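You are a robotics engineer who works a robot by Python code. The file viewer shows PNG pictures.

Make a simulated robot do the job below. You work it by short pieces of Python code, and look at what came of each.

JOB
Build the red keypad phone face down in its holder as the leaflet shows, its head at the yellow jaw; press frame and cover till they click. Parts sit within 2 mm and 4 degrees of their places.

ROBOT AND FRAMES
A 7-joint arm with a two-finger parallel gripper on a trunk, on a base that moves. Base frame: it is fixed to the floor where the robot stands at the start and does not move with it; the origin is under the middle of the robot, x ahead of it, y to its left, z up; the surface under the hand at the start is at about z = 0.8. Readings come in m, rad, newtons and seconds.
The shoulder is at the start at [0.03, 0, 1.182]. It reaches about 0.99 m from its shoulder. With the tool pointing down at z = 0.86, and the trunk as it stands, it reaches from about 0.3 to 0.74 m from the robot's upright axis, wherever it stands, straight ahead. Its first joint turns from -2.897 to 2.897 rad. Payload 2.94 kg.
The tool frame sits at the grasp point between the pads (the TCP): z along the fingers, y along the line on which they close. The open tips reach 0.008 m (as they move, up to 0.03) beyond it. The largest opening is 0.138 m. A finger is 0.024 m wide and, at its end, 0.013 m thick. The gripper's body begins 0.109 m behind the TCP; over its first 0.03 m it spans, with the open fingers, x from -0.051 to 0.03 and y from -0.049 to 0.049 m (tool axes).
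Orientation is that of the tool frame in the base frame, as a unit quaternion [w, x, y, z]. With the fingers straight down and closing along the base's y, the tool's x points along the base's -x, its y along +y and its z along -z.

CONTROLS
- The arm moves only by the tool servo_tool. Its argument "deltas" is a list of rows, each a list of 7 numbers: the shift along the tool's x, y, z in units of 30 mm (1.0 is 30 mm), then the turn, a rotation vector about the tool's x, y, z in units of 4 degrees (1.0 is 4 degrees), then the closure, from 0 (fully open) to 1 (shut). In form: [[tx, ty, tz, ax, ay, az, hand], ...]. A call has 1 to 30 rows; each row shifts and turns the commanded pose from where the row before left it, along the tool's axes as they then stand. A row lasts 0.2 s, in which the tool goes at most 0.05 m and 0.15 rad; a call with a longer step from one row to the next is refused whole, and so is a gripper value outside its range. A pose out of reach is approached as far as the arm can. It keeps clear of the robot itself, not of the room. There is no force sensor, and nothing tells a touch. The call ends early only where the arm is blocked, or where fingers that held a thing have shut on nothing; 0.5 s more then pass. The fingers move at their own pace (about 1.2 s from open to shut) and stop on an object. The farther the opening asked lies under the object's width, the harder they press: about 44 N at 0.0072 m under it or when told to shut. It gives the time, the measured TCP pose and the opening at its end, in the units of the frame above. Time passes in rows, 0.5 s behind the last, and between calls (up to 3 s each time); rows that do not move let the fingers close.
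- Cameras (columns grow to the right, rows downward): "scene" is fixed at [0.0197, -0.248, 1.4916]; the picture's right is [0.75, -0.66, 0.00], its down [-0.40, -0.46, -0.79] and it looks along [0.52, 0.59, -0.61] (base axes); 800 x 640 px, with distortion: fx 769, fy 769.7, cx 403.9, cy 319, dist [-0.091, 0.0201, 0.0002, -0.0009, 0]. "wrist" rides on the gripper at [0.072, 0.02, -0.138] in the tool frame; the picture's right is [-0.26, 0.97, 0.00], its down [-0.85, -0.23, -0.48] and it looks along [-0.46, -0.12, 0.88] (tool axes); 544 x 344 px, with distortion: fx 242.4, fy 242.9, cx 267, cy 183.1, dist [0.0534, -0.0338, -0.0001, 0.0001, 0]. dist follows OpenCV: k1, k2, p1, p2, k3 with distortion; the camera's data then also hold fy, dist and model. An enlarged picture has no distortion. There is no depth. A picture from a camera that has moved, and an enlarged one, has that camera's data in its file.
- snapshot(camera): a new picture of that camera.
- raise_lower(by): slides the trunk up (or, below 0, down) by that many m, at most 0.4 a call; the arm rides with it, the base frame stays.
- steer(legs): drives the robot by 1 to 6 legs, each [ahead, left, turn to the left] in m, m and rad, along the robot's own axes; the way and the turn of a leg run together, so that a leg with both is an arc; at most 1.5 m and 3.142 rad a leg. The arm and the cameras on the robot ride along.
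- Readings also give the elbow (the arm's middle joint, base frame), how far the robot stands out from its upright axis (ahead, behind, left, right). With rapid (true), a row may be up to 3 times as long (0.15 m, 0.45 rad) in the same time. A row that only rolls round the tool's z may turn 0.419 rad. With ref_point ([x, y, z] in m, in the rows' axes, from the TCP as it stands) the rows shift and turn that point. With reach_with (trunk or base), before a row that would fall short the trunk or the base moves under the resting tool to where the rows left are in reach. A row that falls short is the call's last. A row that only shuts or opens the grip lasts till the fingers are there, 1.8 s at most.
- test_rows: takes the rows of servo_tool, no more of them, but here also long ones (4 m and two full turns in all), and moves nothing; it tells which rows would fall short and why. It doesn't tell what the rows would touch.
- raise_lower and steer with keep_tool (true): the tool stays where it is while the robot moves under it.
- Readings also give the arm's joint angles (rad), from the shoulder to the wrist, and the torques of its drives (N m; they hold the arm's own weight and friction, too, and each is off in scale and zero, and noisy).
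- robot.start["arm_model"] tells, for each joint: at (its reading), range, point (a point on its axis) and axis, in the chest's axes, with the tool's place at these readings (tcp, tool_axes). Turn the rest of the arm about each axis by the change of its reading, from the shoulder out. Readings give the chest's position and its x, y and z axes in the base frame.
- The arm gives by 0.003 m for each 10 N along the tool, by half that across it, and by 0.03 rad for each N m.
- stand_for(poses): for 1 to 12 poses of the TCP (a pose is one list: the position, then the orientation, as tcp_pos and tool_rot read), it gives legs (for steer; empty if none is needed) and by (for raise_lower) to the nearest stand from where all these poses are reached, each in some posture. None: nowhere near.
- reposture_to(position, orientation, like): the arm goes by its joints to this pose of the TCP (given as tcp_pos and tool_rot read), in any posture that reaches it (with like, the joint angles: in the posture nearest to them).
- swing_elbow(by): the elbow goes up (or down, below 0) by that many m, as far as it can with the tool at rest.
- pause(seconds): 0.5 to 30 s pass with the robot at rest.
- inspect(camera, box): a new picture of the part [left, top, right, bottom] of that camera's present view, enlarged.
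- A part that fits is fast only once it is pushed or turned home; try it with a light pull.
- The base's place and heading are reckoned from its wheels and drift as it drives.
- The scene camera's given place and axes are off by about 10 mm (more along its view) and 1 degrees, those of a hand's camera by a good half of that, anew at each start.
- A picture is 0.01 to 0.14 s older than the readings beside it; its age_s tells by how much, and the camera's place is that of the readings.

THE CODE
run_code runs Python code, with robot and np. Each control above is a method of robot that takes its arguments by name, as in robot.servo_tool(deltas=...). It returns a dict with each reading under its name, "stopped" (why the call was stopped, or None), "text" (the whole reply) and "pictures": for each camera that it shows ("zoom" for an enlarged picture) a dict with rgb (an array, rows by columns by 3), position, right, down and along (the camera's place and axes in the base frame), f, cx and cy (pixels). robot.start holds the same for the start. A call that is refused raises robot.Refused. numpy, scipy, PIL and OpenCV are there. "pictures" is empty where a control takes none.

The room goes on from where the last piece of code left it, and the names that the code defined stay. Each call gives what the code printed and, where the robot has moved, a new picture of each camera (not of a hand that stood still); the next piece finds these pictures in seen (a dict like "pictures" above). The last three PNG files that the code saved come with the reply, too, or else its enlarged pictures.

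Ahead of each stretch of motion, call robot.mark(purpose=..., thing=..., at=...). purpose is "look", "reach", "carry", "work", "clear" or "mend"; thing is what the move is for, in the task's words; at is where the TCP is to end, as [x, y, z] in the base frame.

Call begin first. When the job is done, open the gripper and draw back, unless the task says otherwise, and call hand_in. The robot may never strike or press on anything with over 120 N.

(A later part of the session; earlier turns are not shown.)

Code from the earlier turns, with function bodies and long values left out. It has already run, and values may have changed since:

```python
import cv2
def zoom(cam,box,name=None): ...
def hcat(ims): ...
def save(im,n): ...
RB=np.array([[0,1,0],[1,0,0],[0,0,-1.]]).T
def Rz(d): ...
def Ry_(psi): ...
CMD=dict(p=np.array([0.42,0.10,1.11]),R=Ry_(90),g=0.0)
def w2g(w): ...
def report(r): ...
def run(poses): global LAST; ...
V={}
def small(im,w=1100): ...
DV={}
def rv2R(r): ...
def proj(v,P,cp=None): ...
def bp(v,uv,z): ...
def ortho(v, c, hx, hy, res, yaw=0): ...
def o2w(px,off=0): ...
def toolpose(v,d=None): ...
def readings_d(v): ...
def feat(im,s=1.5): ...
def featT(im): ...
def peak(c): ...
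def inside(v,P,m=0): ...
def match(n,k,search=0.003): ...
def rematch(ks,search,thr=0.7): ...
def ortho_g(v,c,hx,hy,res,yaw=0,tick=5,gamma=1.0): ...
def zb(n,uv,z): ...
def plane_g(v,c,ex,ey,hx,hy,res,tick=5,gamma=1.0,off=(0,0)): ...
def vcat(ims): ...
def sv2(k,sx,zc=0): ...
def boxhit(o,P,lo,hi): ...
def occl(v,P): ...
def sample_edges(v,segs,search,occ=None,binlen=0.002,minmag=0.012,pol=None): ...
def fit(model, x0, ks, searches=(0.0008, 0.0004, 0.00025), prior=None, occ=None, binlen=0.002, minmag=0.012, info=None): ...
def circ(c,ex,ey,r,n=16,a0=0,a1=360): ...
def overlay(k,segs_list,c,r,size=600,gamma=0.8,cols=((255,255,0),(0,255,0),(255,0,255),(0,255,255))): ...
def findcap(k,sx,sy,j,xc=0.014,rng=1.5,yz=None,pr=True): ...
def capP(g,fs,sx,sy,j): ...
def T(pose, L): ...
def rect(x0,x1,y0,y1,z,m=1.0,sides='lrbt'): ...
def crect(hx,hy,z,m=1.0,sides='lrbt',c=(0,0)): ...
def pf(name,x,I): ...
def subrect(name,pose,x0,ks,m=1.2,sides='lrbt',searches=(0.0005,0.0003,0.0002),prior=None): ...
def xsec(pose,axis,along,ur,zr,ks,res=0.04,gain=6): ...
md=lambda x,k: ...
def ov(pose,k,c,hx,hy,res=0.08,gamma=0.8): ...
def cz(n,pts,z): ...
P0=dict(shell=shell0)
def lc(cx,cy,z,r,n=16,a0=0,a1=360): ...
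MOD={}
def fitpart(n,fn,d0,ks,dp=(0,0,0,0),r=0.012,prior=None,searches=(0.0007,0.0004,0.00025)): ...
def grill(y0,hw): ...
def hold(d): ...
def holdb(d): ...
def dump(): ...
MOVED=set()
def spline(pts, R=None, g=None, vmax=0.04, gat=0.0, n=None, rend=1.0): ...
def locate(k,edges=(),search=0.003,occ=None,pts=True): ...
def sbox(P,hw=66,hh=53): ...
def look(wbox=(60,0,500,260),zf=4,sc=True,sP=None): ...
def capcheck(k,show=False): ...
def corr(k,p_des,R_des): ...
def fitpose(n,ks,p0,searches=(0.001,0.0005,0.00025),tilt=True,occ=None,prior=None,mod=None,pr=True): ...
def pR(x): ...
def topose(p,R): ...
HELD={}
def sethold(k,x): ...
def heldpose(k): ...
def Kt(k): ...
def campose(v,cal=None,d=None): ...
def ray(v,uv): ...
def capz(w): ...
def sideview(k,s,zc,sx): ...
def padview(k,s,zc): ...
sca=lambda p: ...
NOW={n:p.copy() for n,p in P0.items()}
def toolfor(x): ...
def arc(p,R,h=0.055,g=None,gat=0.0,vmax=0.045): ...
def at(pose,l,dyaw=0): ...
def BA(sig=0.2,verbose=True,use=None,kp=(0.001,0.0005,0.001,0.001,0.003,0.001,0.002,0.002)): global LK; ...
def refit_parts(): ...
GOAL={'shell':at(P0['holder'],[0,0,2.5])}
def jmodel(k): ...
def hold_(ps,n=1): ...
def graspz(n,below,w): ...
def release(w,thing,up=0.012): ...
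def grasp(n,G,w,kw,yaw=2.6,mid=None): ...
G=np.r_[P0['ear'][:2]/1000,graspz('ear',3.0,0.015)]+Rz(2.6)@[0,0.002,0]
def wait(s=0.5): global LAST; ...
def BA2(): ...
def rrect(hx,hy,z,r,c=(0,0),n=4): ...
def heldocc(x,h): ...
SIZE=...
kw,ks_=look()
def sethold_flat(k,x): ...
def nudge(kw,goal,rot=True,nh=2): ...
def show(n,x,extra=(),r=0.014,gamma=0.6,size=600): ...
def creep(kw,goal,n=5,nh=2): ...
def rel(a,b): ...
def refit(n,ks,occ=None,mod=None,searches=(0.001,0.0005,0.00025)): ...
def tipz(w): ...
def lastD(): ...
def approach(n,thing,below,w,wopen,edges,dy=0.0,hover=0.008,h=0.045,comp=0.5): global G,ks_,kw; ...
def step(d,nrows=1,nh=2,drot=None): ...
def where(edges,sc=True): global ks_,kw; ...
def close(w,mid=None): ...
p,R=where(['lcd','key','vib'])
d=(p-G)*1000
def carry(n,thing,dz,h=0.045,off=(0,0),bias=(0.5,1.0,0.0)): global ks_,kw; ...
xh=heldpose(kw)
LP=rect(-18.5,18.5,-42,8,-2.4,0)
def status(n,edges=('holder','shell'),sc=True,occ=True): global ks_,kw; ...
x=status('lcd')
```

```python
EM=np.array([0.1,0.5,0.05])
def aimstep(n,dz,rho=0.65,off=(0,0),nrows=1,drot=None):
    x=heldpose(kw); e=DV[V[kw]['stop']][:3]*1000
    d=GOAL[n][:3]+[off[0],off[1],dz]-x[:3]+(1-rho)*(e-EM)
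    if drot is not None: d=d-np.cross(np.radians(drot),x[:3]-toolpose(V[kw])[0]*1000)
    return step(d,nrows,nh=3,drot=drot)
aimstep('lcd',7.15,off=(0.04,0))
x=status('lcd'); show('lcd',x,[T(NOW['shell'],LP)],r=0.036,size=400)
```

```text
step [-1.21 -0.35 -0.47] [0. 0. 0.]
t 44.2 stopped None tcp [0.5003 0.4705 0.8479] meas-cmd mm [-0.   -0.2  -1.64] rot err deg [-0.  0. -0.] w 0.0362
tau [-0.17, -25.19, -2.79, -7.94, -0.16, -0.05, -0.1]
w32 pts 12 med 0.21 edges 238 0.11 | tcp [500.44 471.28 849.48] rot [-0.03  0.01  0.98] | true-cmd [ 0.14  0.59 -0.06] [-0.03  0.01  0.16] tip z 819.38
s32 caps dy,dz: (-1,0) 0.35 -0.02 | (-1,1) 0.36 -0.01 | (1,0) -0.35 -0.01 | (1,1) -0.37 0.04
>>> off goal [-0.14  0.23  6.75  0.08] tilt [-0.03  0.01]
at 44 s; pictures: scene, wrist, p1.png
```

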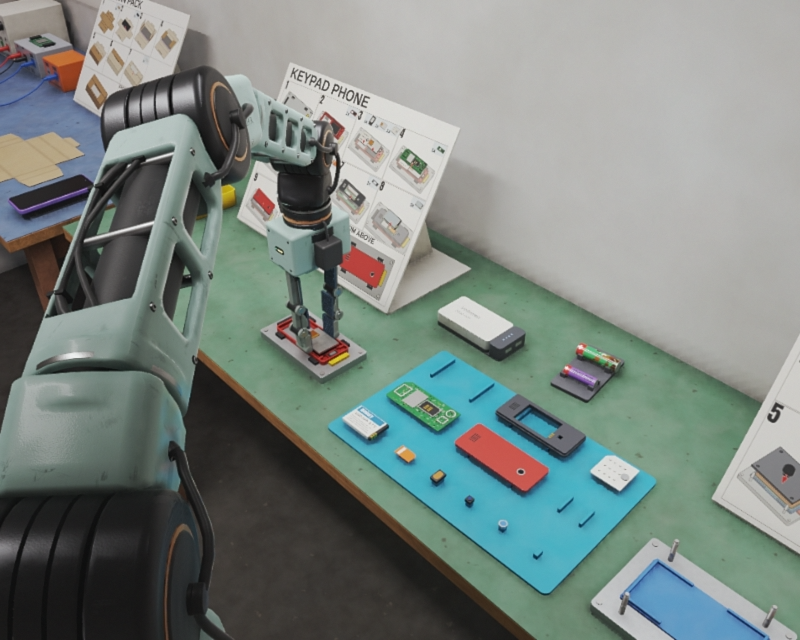

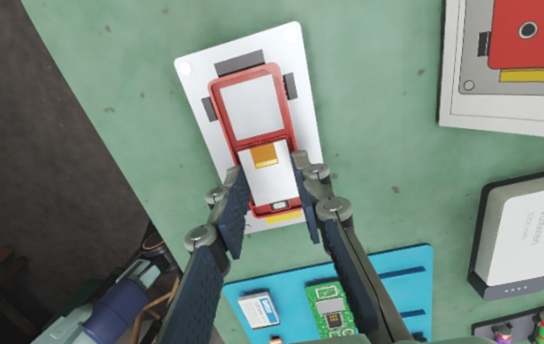

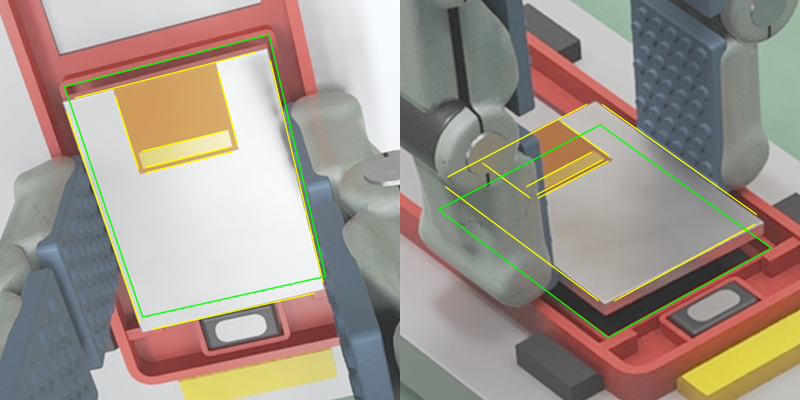

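```python
x=fitpose('lcd',[kw,ks_],heldpose(kw)+[0,0,0,0,.4,1.7]); print('direct off goal',(x[:4]-GOAL['lcd']).round(2))
if np.abs(x[:2]-GOAL['lcd'][:2]).max()<0.3:
    release(0.042,'display')
    where(['holder']); refit('shell',[kw,ks_]); GOAL['lcd']=at(NOW['shell'],[0,-17,-2.72])
    x=fitpose('lcd',[kw,ks_],GOAL['lcd'],(0.0005,0.0003,0.0002)); print('in shell',rel(x,NOW['shell']))
    show('lcd',x,[],r=0.036,size=700)
```

```text
lcd [500.48 470.26 822.98   1.02   0.39   1.66] sd [0.01 0.01 0.01 0.03 0.03 0.07] {'w32': 107, 's32': 74} med 0.11 inl 0.99
direct off goal [-0.15  0.22  6.75  0.06]
t 44.8 stopped None tcp [0.5003 0.4705 0.8479] meas-cmd mm [-0.   -0.2  -1.64] rot err deg [-0.  0. -0.] w 0.0424
w33 pts 12 med 0.16 edges 65 0.11 | tcp [500.42 471.25 849.47] rot [-0.02 -0.01  0.98] | true-cmd [ 0.12  0.56 -0.07] [-0.02 -0.01  0.17] tip z 819.35
s33 caps dy,dz: (-1,0) -0.04 -0.06 | (-1,1) 0.07 -0.01 | (1,0) -0.00 0.02 | (1,1) 0.06 -0.01
shell now [500.32 487.05 818.95   0.94] moved [-0.02  0.01  0.   -0.01]
lcd [500.33 470.23 816.23   0.99   0.13  -0.09] sd [0.01 0.01 0.01 0.03 0.03 0.06] {'w33': 151, 's33': 102} med 0.19 inl 0.97
in shell [ -0.27 -16.82  -2.72   0.05]
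at 45 s; pictures: scene, wrist, p1.png
```

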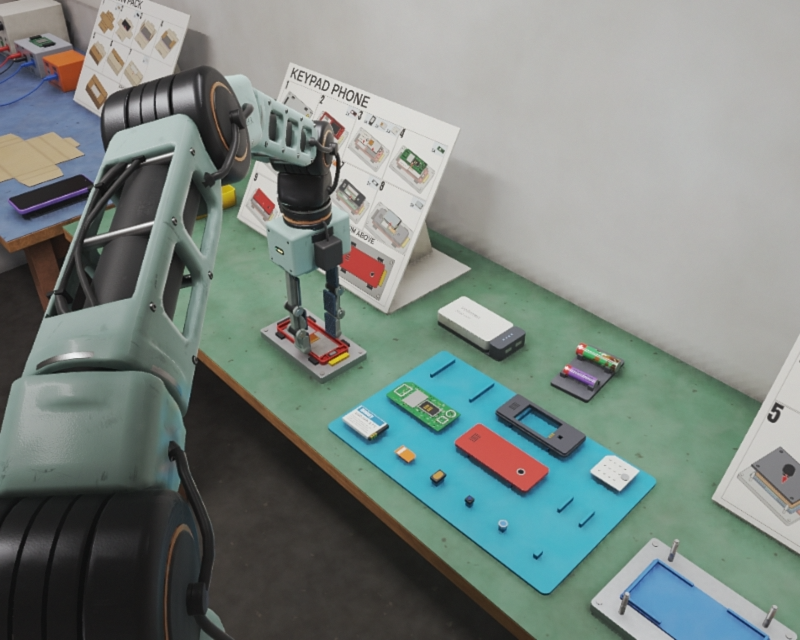

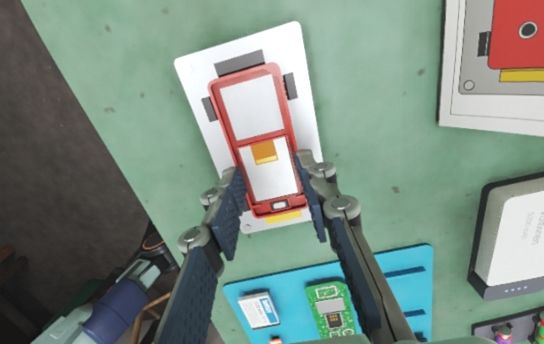

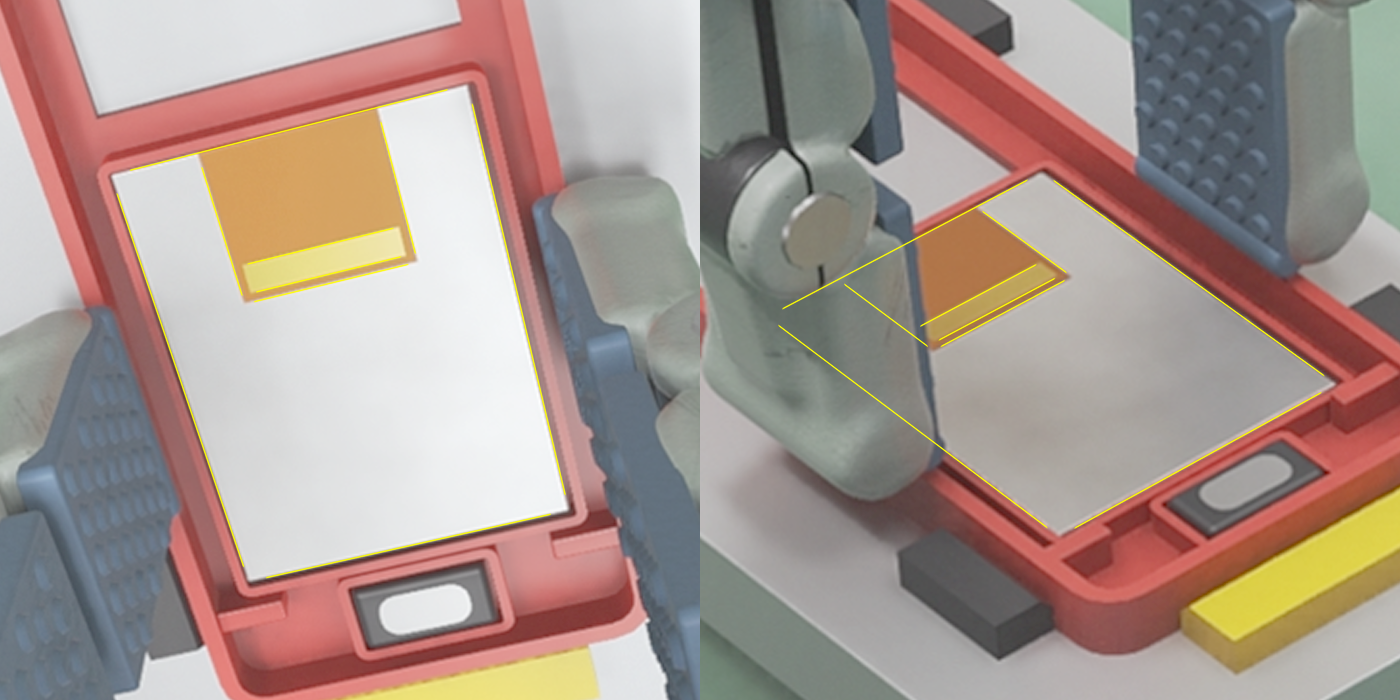

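```python
NOW['lcd']=x[:4].copy(); dump()
z3=zoom('scene',[345,122,400,170]); save(cv2.resize(z3['rgb'],None,fx=1.5,fy=1.5,interpolation=cv2.INTER_CUBIC),'p1.png'); print(z3['f'])
z4=zoom('scene',[385,130,462,190]); save(z4['rgb'],'p2.png')
save(hcat([ov(P0['key'],k,(0,0,0),26,27,0.075) for k in ['w27','s0']]),'p3.png')
```

```text
10094.1
at 45 s; pictures: p1.png, p2.png, p3.png
```

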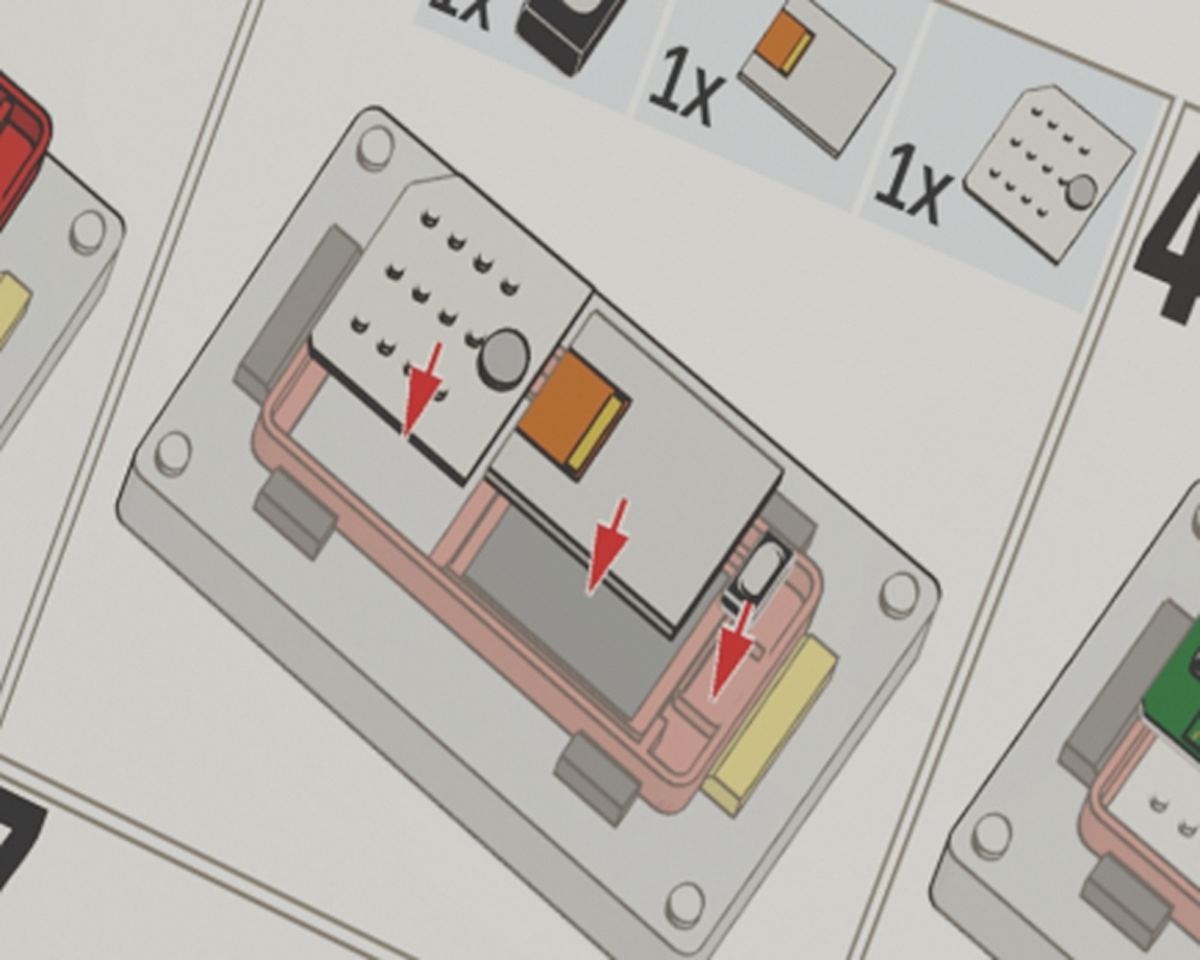

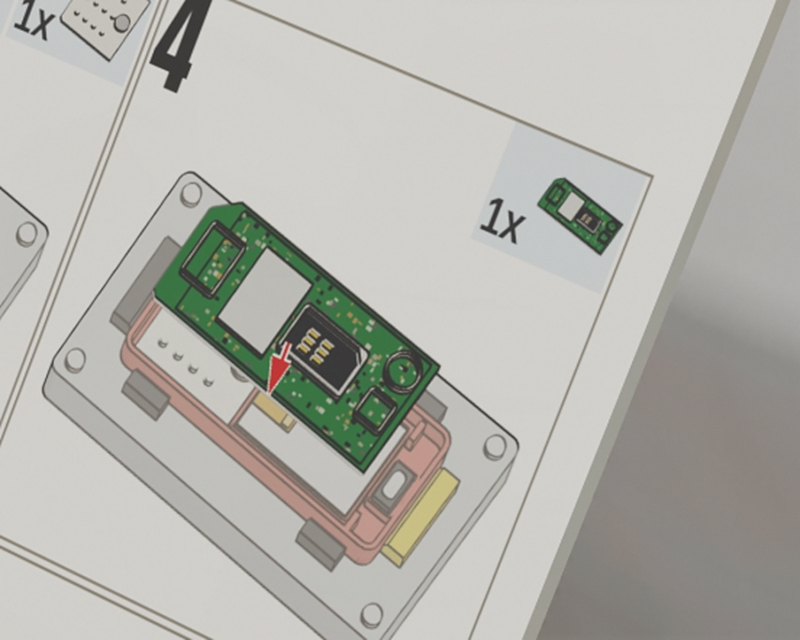

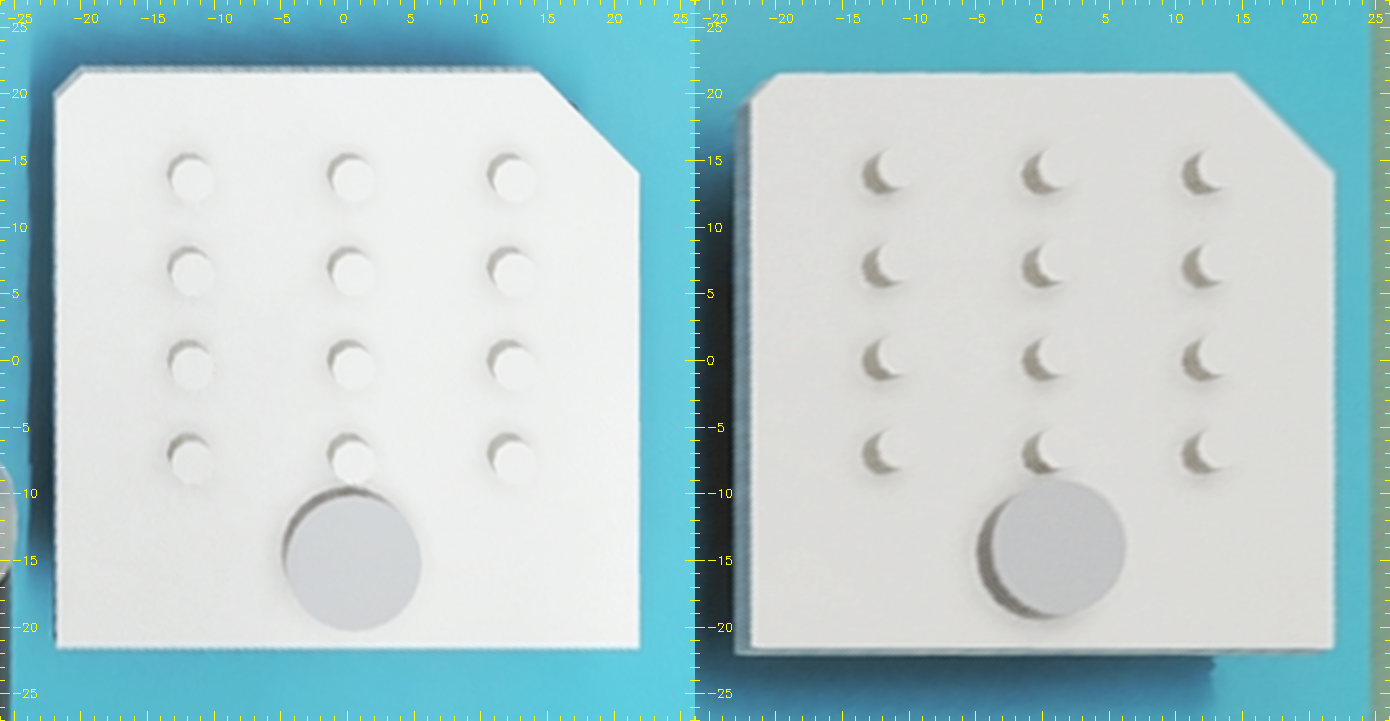

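```python
def approach(n,thing,below,w,wopen,edges,dy=0.0,hover=0.006,h=0.045):
    global G,kw,ks_
    G=np.r_[P0[n][:2]/1000,graspz(n,below,w)]+Rz(2.6)@[0,dy/1000,0]
    robot.mark(purpose='reach',thing=thing,at=[float(t) for t in G])
    r=run(hold_(arc(G+[0,0,hover]-EM/1000,rv2R(np.radians([0,-0.1,0]))@Ry_(2.55),h=h,g=w2g(wopen),gat=0.15),2))
    kw,ks_=look(); locate(kw,edges); capcheck(kw); capcheck(ks_); print('off grasp',((toolpose(V[kw])[0]-G)*1000).round(2))
    show(n,NOW[n],r=max(0.03,SIZE[n][1]/800))
approach('key','key mat',3.4,0.0436,0.054,['key'],hover=0.002)
```

```text
t 48.5 stopped None tcp [0.6156 0.0371 0.8427] meas-cmd mm [-0.38  1.28  0.08] rot err deg [ 0.01 -0.22 -0.04] w 0.0544
w34 pts 6 med 0.22 edges 86 0.14 | tcp [615.01  36.35 842.7 ] rot [ 0.02 -0.17  2.62] | true-cmd [-0.98  0.53  0.08] [ 0.02 -0.07  0.07] tip z 812.95
w34 caps dy,dz: (-1,0) -0.09 0.00 | (-1,1) -0.09 -0.04 | (1,0) 0.05 -0.03 | (1,1) 0.05 0.01
s34 caps dy,dz: (-1,0) -0.01 0.23 | (-1,1) 0.04 0.10 | (1,0) 0.25 0.43 | (1,1) 0.29 0.15
off grasp [-1.08  0.03  2.03]
at 49 s; pictures: scene, wrist, p1.png
```

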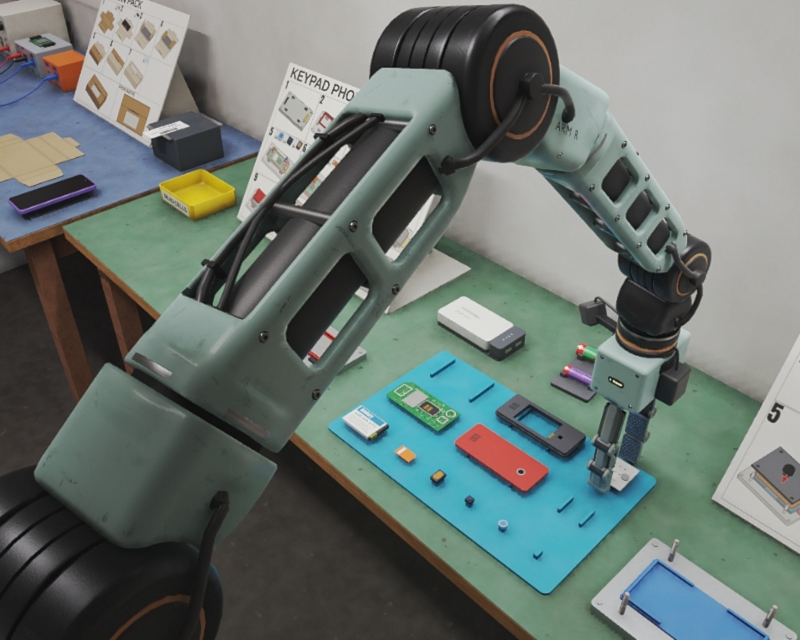

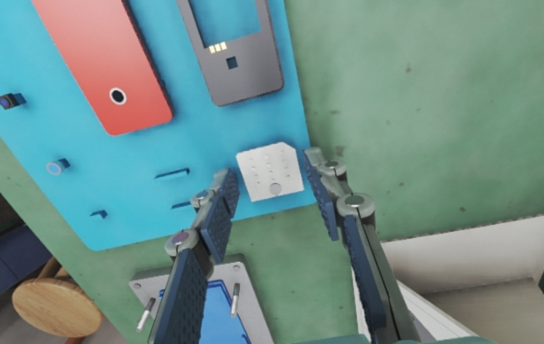

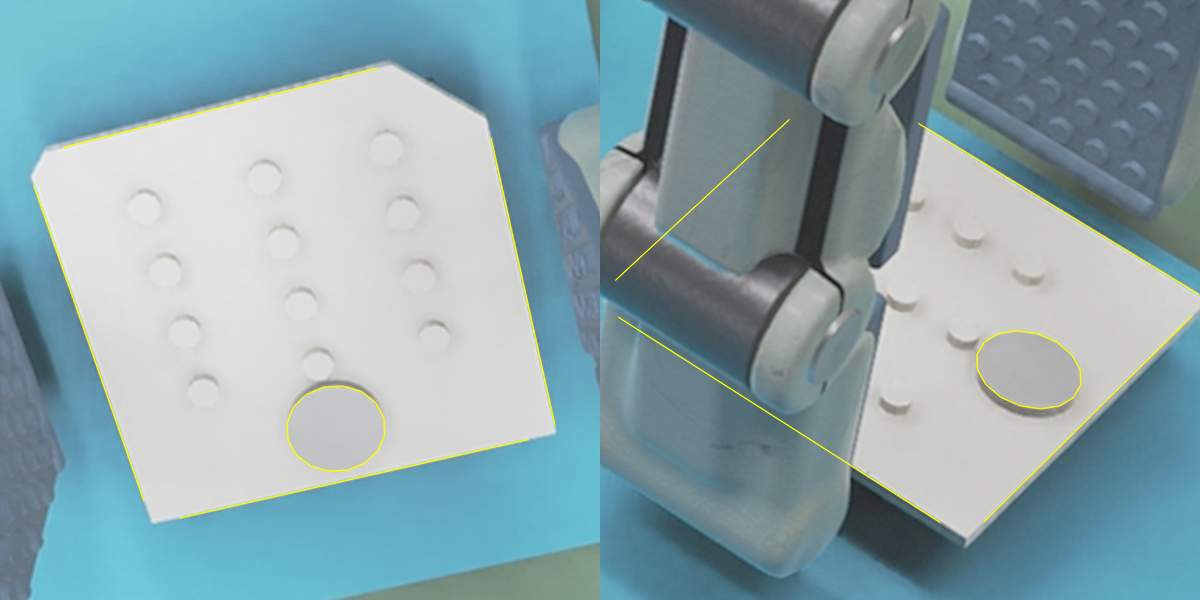

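```python
def aimG(rho=0.6,nrows=1):
    p,R=toolpose(V[kw]); e=DV[V[kw]['stop']][:3]*1000
    return step((G-p)*1000+(1-rho)*(e-EM),nrows,nh=3)
aimG()
p,R=where(['key']); d=(p-G)*1000; print('off grasp',d.round(2))
if abs(d[0])<0.9 and -0.9<d[2]<0.5:
    close(0.0408,0.0465); MOVED.add('key'); where(['frame'])
    x=fitpose('key',[kw,ks_],NOW['key']+[d[0],0,0,0]); sethold(kw,x); show('key',x,r=0.035,gamma=1)
```

```text
step [ 0.65 -0.02 -2.02] [0. 0. 0.]
t 49.4 stopped None tcp [0.6163 0.0371 0.84  ] meas-cmd mm [-0.33  1.3  -0.6 ] rot err deg [ 0.01 -0.22 -0.04] w 0.0544
tau [-0.26, -22.99, -2.6, -6.58, -0.15, -0.05, -0.12]
w35 pts 6 med 0.12 edges 86 0.16 | tcp [615.68  37.17 840.75] rot [-0.01 -0.19  2.62] | true-cmd [-0.95  1.37  0.15] [-0.01 -0.09  0.07] tip z 810.99
s35 caps dy,dz: (-1,0) 0.30 0.14 | (-1,1) 0.15 0.21 | (1,0) 0.50 0.61 | (1,1) 0.50 0.30
off grasp [-0.4   0.85  0.08]
t 50.4 stopped None tcp [0.6159 0.0353 0.8401] meas-cmd mm [-0.73 -0.5  -0.5 ] rot err deg [ 0.01 -0.22 -0.04] w 0.0438
w36 pts 6 med 0.14 edges 103 0.12 | tcp [616.39  36.38 840.67] rot [ 0.01 -0.16  2.61] | true-cmd [-0.24  0.59  0.07] [ 0.01 -0.06  0.06] tip z 810.56
s36 caps dy,dz: (-1,0) 0.56 0.01 | (-1,1) 0.44 0.05 | (1,0) -0.11 0.43 | (1,1) -0.17 0.34
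key [616.31  35.94 812.94   2.59  -2.46  -2.07] sd [0.02 0.01 0.03 0.04 0.07 0.08] {'w36': 68, 's36': 43} med 0.11 inl 0.89
in hand: offset (x,y,z like base) mm [ -0.18  -0.44 -27.73] top above tips 2.38 rot [-2.47 -1.91 -0.02]
at 50 s; pictures: scene, wrist, p1.png
```

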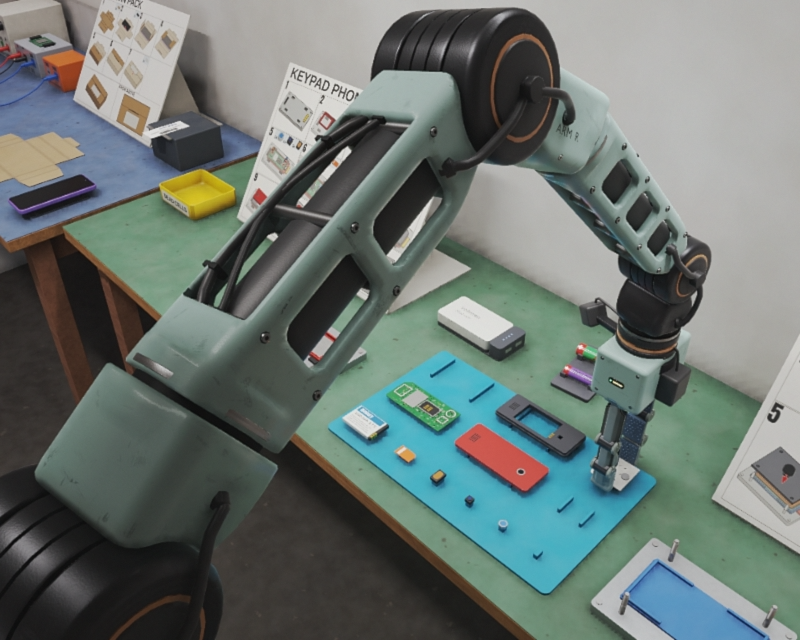

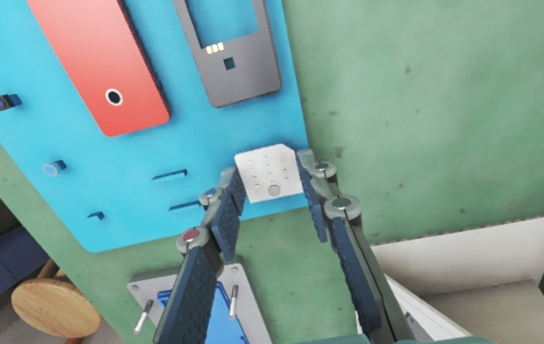

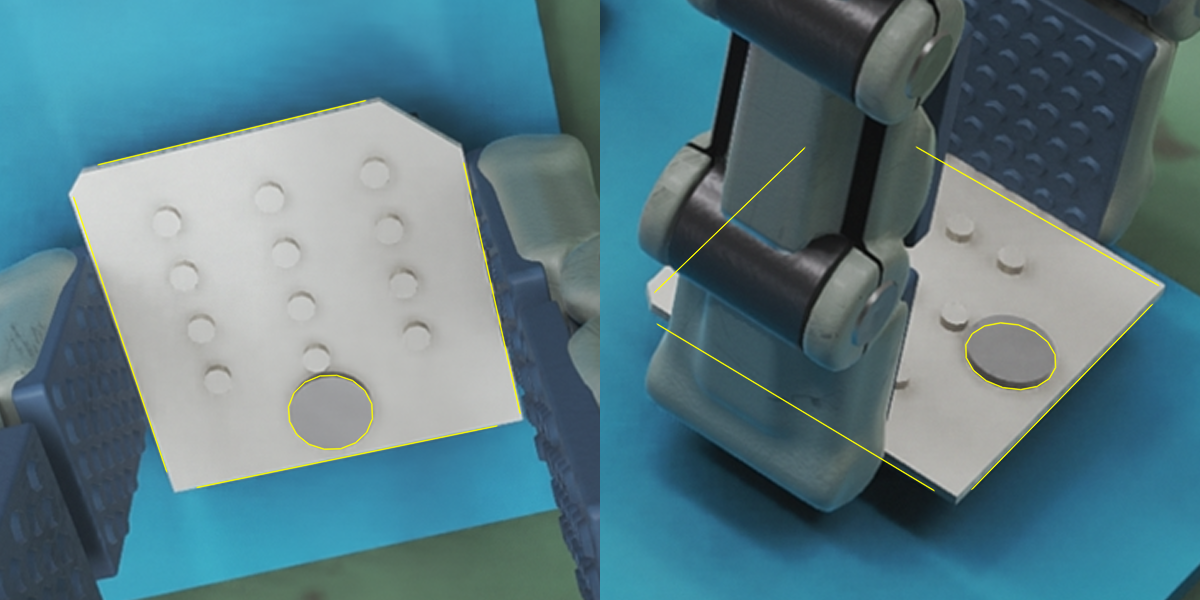

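```python
def fitbest(n,ks,p0,starts,**kw_):
    best=None
    for s in starts:
        I={}; q=np.r_[p0,0,0][:6]+np.array(s,float); mod=kw_.get('mod',MOD[n])
        x=fit(lambda x,k:T(x,mod(k) if callable(mod) else mod),q,ks,kw_.get('searches',(0.0006,0.0004,0.00025)),info=I,binlen=0.0015,minmag=0.025,prior=[3]*6)
        sc_=sum(I['n'].values())*I['inl']; print(x.round(2),I['n'],round(I['med'],2),round(sc_))
        if best is None or sc_>best[0]: best=(sc_,x)
    return best[1]
x=fitbest('key',[kw,ks_],np.r_[616.4,36.3,813.96,2.6],[(0,0,0,0,0,0),(0,-.7,0,0,0,0),(0,0,.4,0,0,1),(0,0,.4,0,0,-1),(0,-.5,.4,0,0,0)])
sethold(kw,x); show('key',x,r=0.035,gamma=1,size=700)
```

```text
[616.52  36.31 814.51   2.56   0.23  -1.61] {'w36': 68, 's36': 49} 0.05 115
[616.4   35.97 813.77   2.65  -0.29  -1.7 ] {'w36': 68, 's36': 43} 0.08 102
[616.52  36.31 814.51   2.56   0.23  -1.61] {'w36': 68, 's36': 49} 0.05 115
[616.52  36.31 814.51   2.56   0.23  -1.61] {'w36': 68, 's36': 49} 0.05 115
[616.4   35.97 813.77   2.65  -0.29  -1.7 ] {'w36': 68, 's36': 43} 0.08 102
in hand: offset (x,y,z like base) mm [  0.05  -0.08 -26.16] top above tips 3.95 rot [ 0.23 -1.45 -0.06]
at 50 s; pictures: p1.png
```

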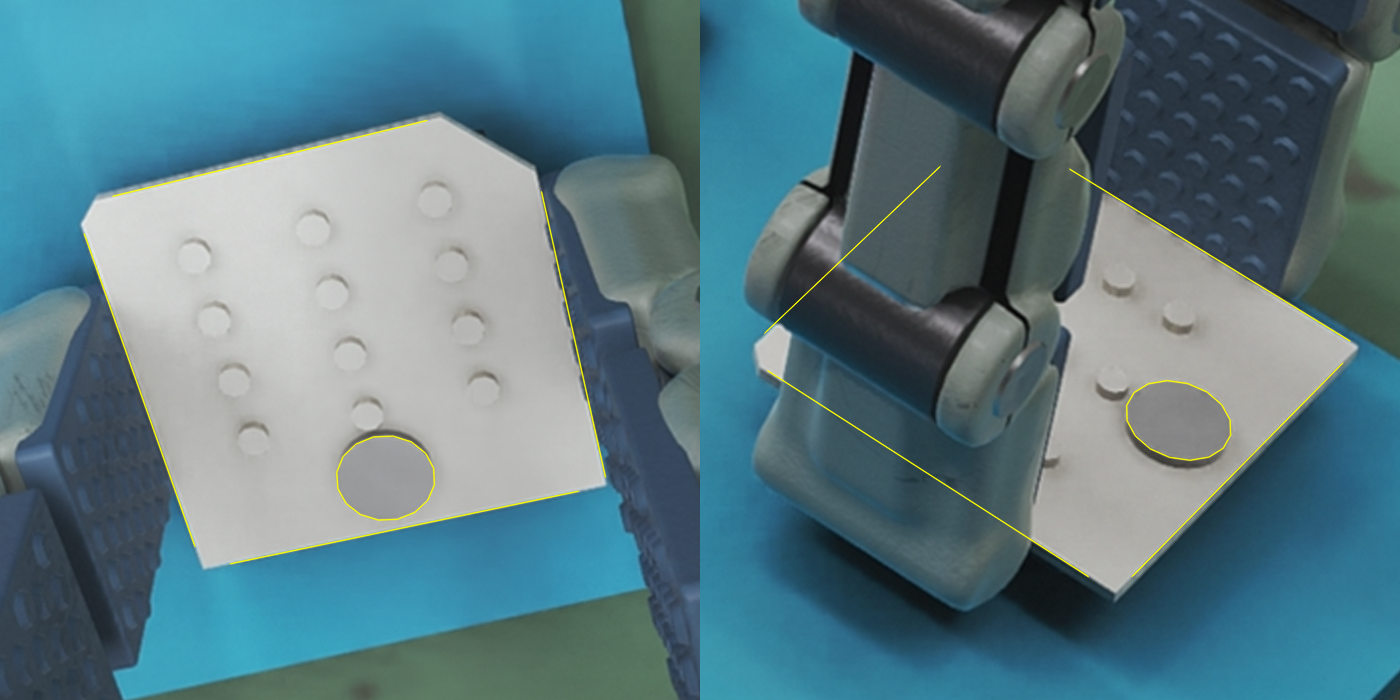

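```python
def sethold_flat(k,x):
    sethold(k,x); t=topose(np.zeros(3),RB@HELD['R']); HELD['tilt']=t[4:].copy(); HELD['R']=RB.T@Rz(t[3])
def heldfull(k): return heldpose(k)+np.r_[0,0,0,0,HELD['tilt']]
sethold_flat(kw,x)
LOC=dict(key=[0,32.4,-4.03])
GOAL['key']=at(NOW['shell'],LOC['key'])
carry('key','key mat',10.7,bias=(0,0.5,0))
xh=heldpose(kw); oc=heldocc(xh,np.array(SIZE['key'])+.7); refit('shell',[kw,ks_],occ=oc); locate(kw,['holder','shell'],occ=oc); GOAL['key']=at(NOW['shell'],LOC['key'])
x=fitpose('key',[kw,ks_],heldfull(kw),(0.0005,0.0003,0.0002)); sethold_flat(kw,x); print('off goal',(x[:4]-GOAL['key']).round(2))
show('key',x,[T(NOW['shell'],MOD['shell'])],r=0.036,size=700,gamma=1)
```

```text
in hand: offset (x,y,z like base) mm [  0.05  -0.08 -26.16] top above tips 3.95 rot [ 0.23 -1.45 -0.06]
t 54.5 stopped None tcp [0.5005 0.5194 0.8511] meas-cmd mm [ 0.77  0.37 -0.68] rot err deg [0.08 0.24 0.05] w 0.0438
tau [-0.16, -26.7, -1.76, -8.12, -0.09, -0.12, -0.15]
w37 pts 10 med 0.15 edges 45 0.15 | tcp [500.45 519.13 851.34] rot [0.07 0.15 1.06] | true-cmd [ 0.71  0.1  -0.44] [0.07 0.15 0.06] tip z 821.23
s37 caps dy,dz: (-1,0) 0.31 -0.08 | (-1,1) 0.33 -0.08 | (1,0) -0.52 0.05 | (1,1) -0.38 -0.10
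shell now [500.29 487.01 818.95   0.96] moved [-0.03 -0.04 -0.    0.02]
w37 pts 10 med 0.22 edges 240 0.13 | tcp [500.41 519.16 851.33] rot [0.05 0.14 1.06] | true-cmd [ 0.68  0.13 -0.45] [0.05 0.14 0.06] tip z 821.22
key [500.38 519.11 825.13   1.01   0.13  -1.2 ] sd [0.02 0.01 0.02 0.04 0.04 0.07] {'w37': 65, 's37': 57} med 0.09 inl 0.98
in hand: offset (x,y,z like base) mm [  0.03  -0.08 -26.2 ] top above tips 3.91 rot [ 0.08 -1.34 -0.05]
off goal [ 0.63 -0.3  10.21  0.05]
at 55 s; pictures: scene, wrist, p1.png
```

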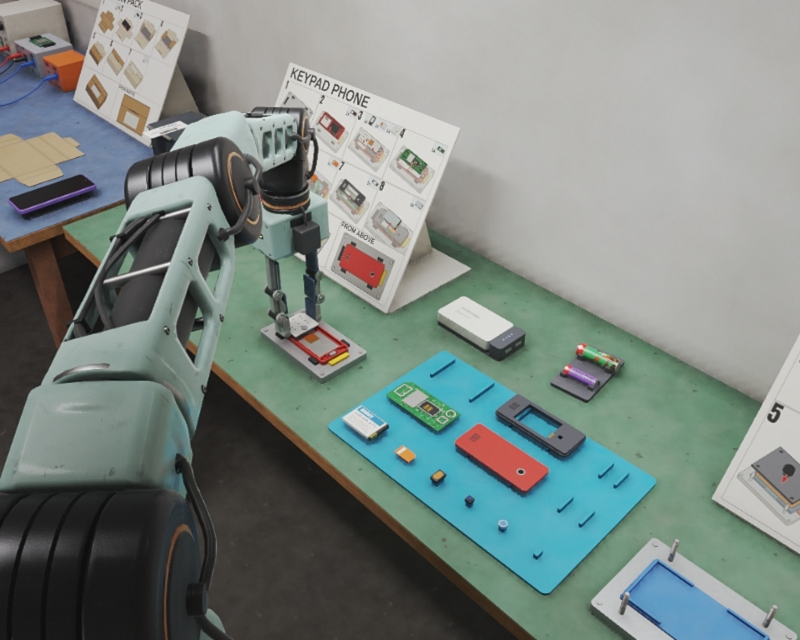

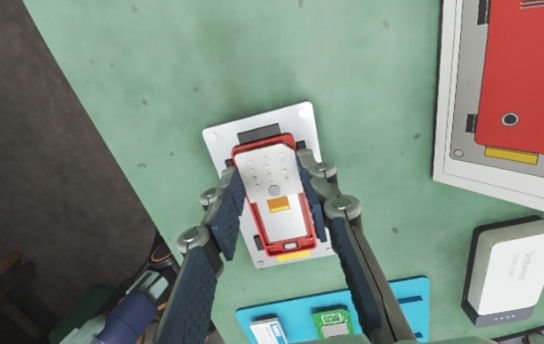

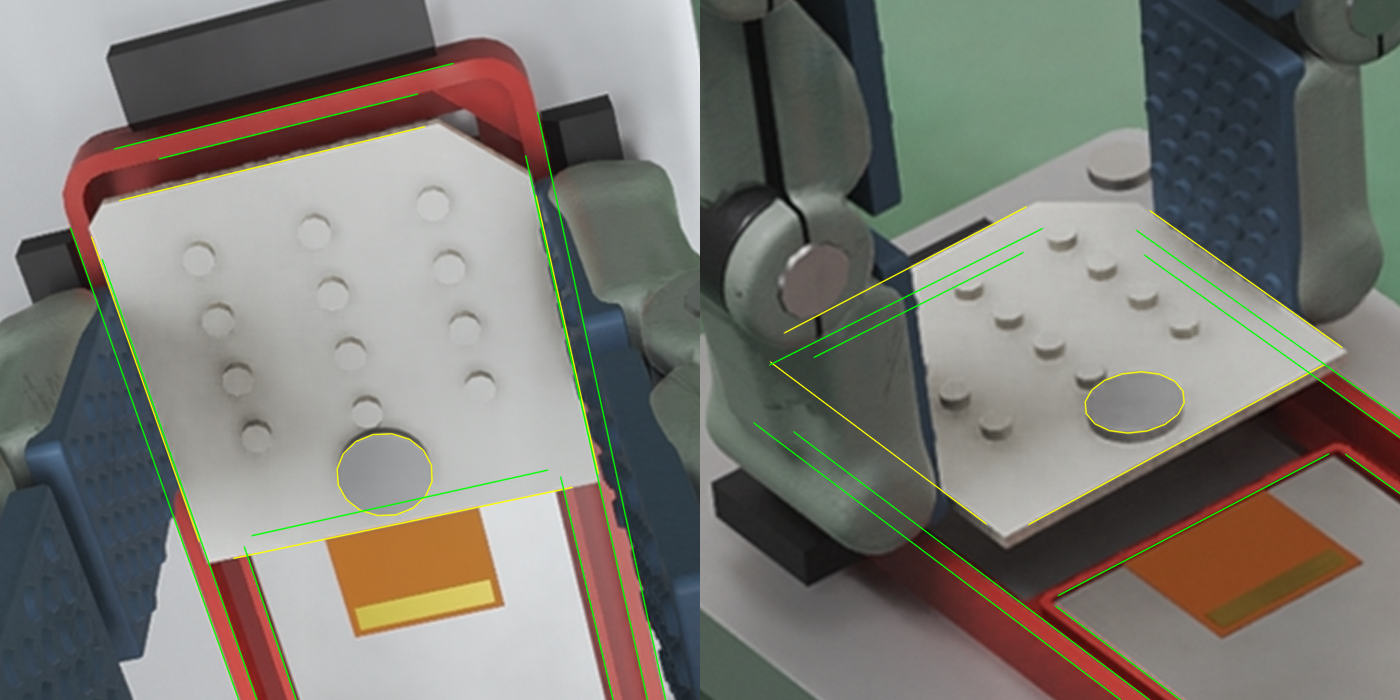

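```python
aimstep('key',8.6)
x=status('key',sc=False); wait(1.0); x=status('key')
show('key',x,[T(NOW['shell'],MOD['shell'])],r=0.036,size=400,gamma=1)
```

```text
step [-0.43  0.17 -1.79] [0. 0. 0.]
t 55.4 stopped None tcp [0.4997 0.5211 0.8494] meas-cmd mm [ 0.4  1.9 -0.6] rot err deg [0.08 0.24 0.05] w 0.0438
tau [-0.35, -26.75, -2.01, -8.07, -0.14, -0.08, -0.14]
w38 pts 10 med 0.27 edges 203 0.15 | tcp [499.61 519.7  849.59] rot [0.09 0.14 1.06] | true-cmd [ 0.3  0.5 -0.4] [0.09 0.14 0.06] tip z 819.48
>>> off goal [-0.17  0.25  8.47  0.05] tilt [0.09 0.14]
t 56.4 stopped None tcp [0.4997 0.5212 0.8494] meas-cmd mm [ 0.4  2.  -0.6] rot err deg [0.08 0.24 0.05] w 0.0438
w39 pts 10 med 0.29 edges 205 0.15 | tcp [499.57 519.79 849.72] rot [0.08 0.14 1.07] | true-cmd [ 0.26  0.59 -0.28] [0.08 0.14 0.07] tip z 819.61
s39 caps dy,dz: (-1,0) 0.46 -0.12 | (-1,1) 0.44 -0.06 | (1,0) -0.31 0.07 | (1,1) -0.15 0.05
>>> off goal [-0.21  0.34  8.6   0.06] tilt [0.08 0.14]
at 56 s; pictures: scene, wrist, p1.png
```

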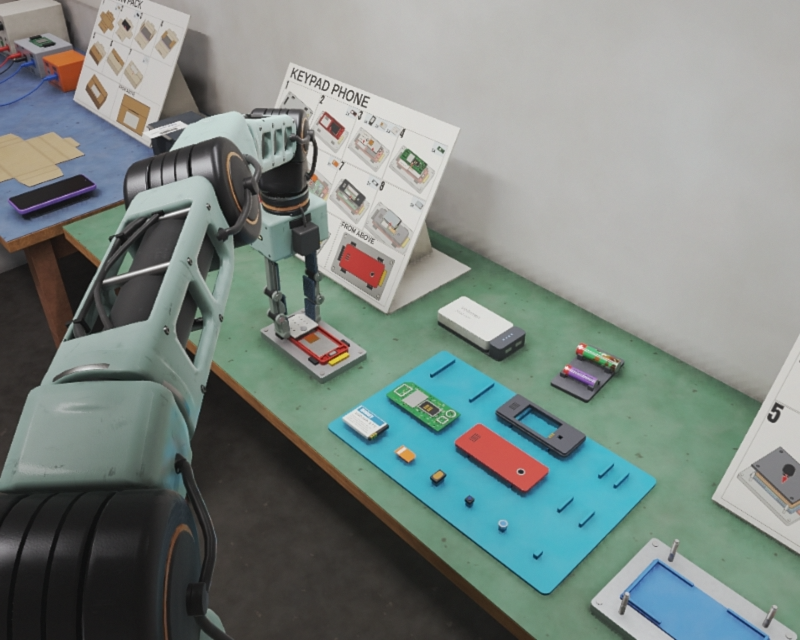

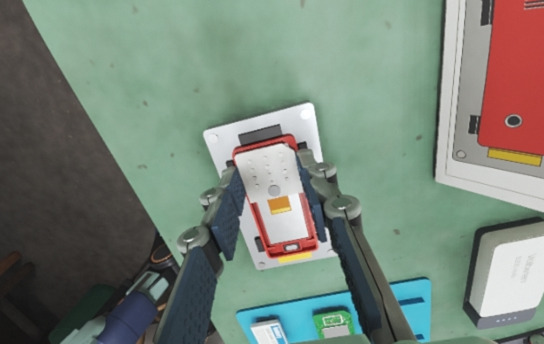

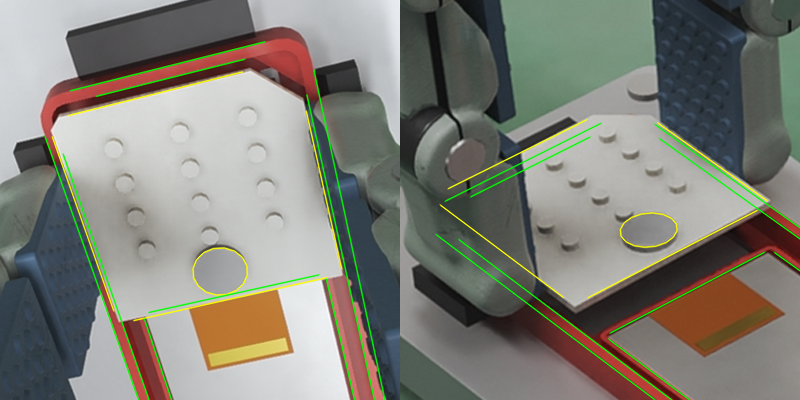

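```python
step([0,0,0],1,nh=3,drot=[-0.65,0,0])
x=status('key'); x=fitpose('key',[kw,ks_],heldfull(kw),(0.0005,0.0003,0.0002)); d=x[:4]-GOAL['key']; print('direct off goal',d.round(2))
if abs(d[0])<0.35 and abs(d[1])<0.25:
    release(0.050,'key mat')
    where(['holder']); refit('shell',[kw,ks_]); GOAL['key']=at(NOW['shell'],LOC['key'])
    x=fitbest('key',[kw,ks_],GOAL['key'],[(0,0,0,0,0,0),(d[0],d[1],0,0,0,0),(0,0,.8,0,0,0)]); print('in shell',rel(x,NOW['shell']))
show('key',x,[],r=0.036,size=700,gamma=1)
```

```text
step [0. 0. 0.] [-0.65  0.    0.  ]
t 57.3 stopped None tcp [0.4998 0.5194 0.8494] meas-cmd mm [ 0.5  0.2 -0.6] rot err deg [ 0.    0.16 -0.03] w 0.0438
tau [-0.26, -25.95, -1.88, -8.49, -0.14, 0.0, -0.11]
w40 pts 10 med 0.22 edges 211 0.14 | tcp [499.   519.14 849.72] rot [-0.63  0.09  1.07] | true-cmd [-0.3  -0.07 -0.27] [0.02 0.08 0.07] tip z 819.62
s40 caps dy,dz: (-1,0) 0.46 -0.12 | (-1,1) 0.45 -0.07 | (1,0) -0.17 0.00 | (1,1) -0.17 0.05
>>> off goal [-0.75 -0.64  8.61  0.06] tilt [-0.63  0.09]
key [499.06 518.81 823.62   1.07  -0.51  -1.22] sd [0.02 0.01 0.02 0.04 0.05 0.07] {'w40': 65, 's40': 57} med 0.1 inl 0.99
direct off goal [-0.69 -0.6   8.69  0.11]
at 57 s; pictures: scene, wrist, p1.png
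```

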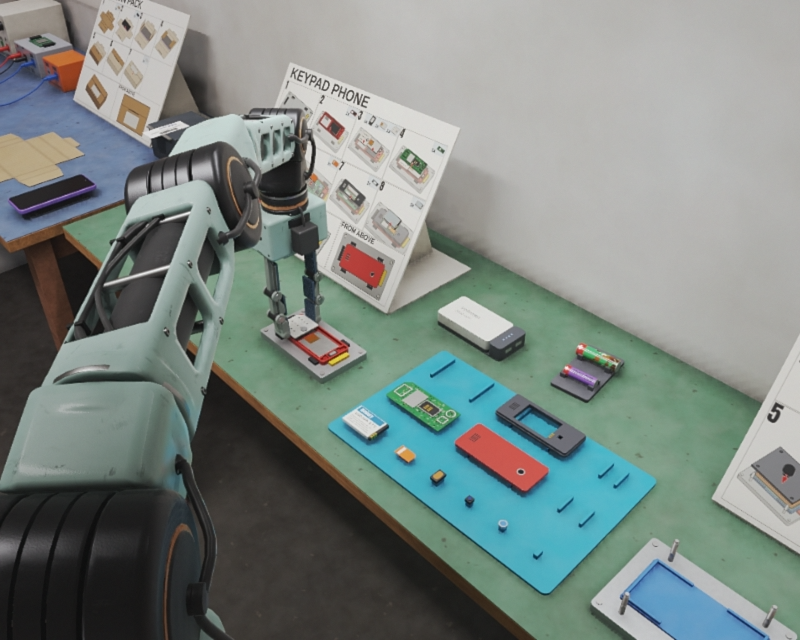

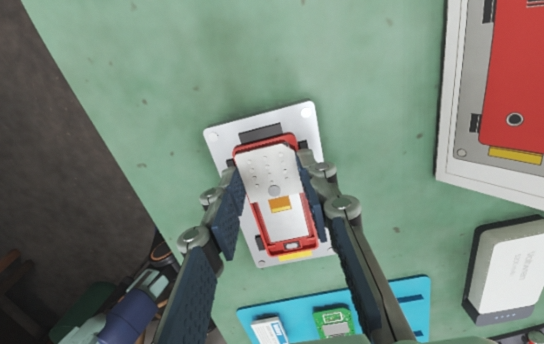

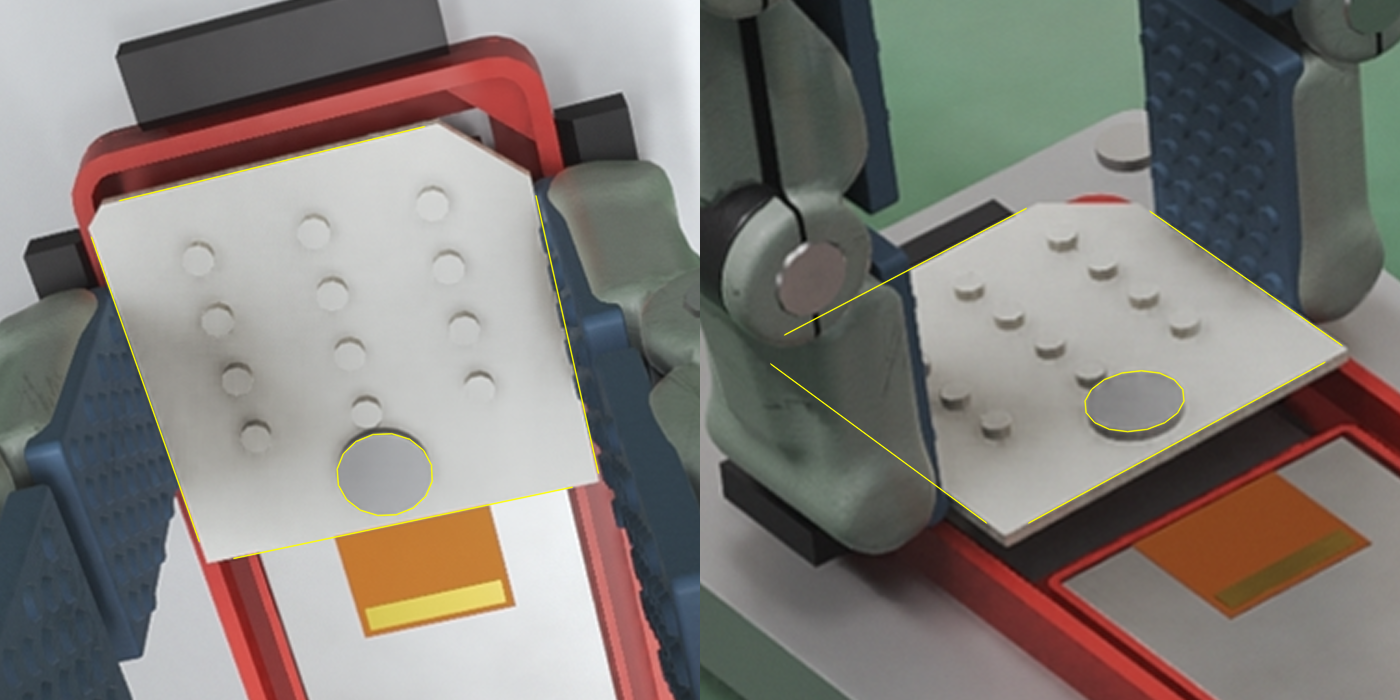

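```python
step([0.7,0.7,0],1,nh=3)
x=status('key'); x=fitpose('key',[kw,ks_],heldfull(kw),(0.0005,0.0003,0.0002)); d=x[:4]-GOAL['key']; print('direct off goal',d.round(2))
if abs(d[0])<0.35 and -0.25<d[1]<0.35:
    release(0.050,'key mat')
    where(['holder']); refit('shell',[kw,ks_]); GOAL['key']=at(NOW['shell'],LOC['key'])
    x=fitbest('key',[kw,ks_],GOAL['key'],[(0,0,0,0,0,0),(d[0],d[1],0,0,0,0),(0,0,.8,0,0,0)]); print('in shell',rel(x,NOW['shell']))
show('key',x,[],r=0.036,size=700,gamma=1)
```

```text
step [0.7 0.7 0. ] [0. 0. 0.]
t 58.2 stopped None tcp [0.5001 0.5191 0.8497] meas-cmd mm [ 0.1 -0.8 -0.3] rot err deg [ 0.    0.16 -0.03] w 0.0438
tau [-0.58, -26.08, -2.04, -8.71, -0.17, -0.04, -0.05]
w41 pts 10 med 0.28 edges 214 0.13 | tcp [499.36 518.68 850.12] rot [-0.63  0.1   1.07] | true-cmd [-0.64 -1.22  0.12] [0.02 0.1  0.07] tip z 820.01
s41 caps dy,dz: (-1,0) 0.44 -0.11 | (-1,1) 0.46 -0.07 | (1,0) -0.31 0.07 | (1,1) -0.18 0.06
>>> off goal [-0.4  -1.1   9.    0.05] tilt [-0.63  0.11]
key [499.39 518.33 823.97   1.05  -0.51  -1.23] sd [0.02 0.01 0.02 0.04 0.04 0.06] {'w41': 65, 's41': 57} med 0.08 inl 0.99
direct off goal [-0.36 -1.08  9.05  0.08]
at 58 s; pictures: scene, wrist, p1.png
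```

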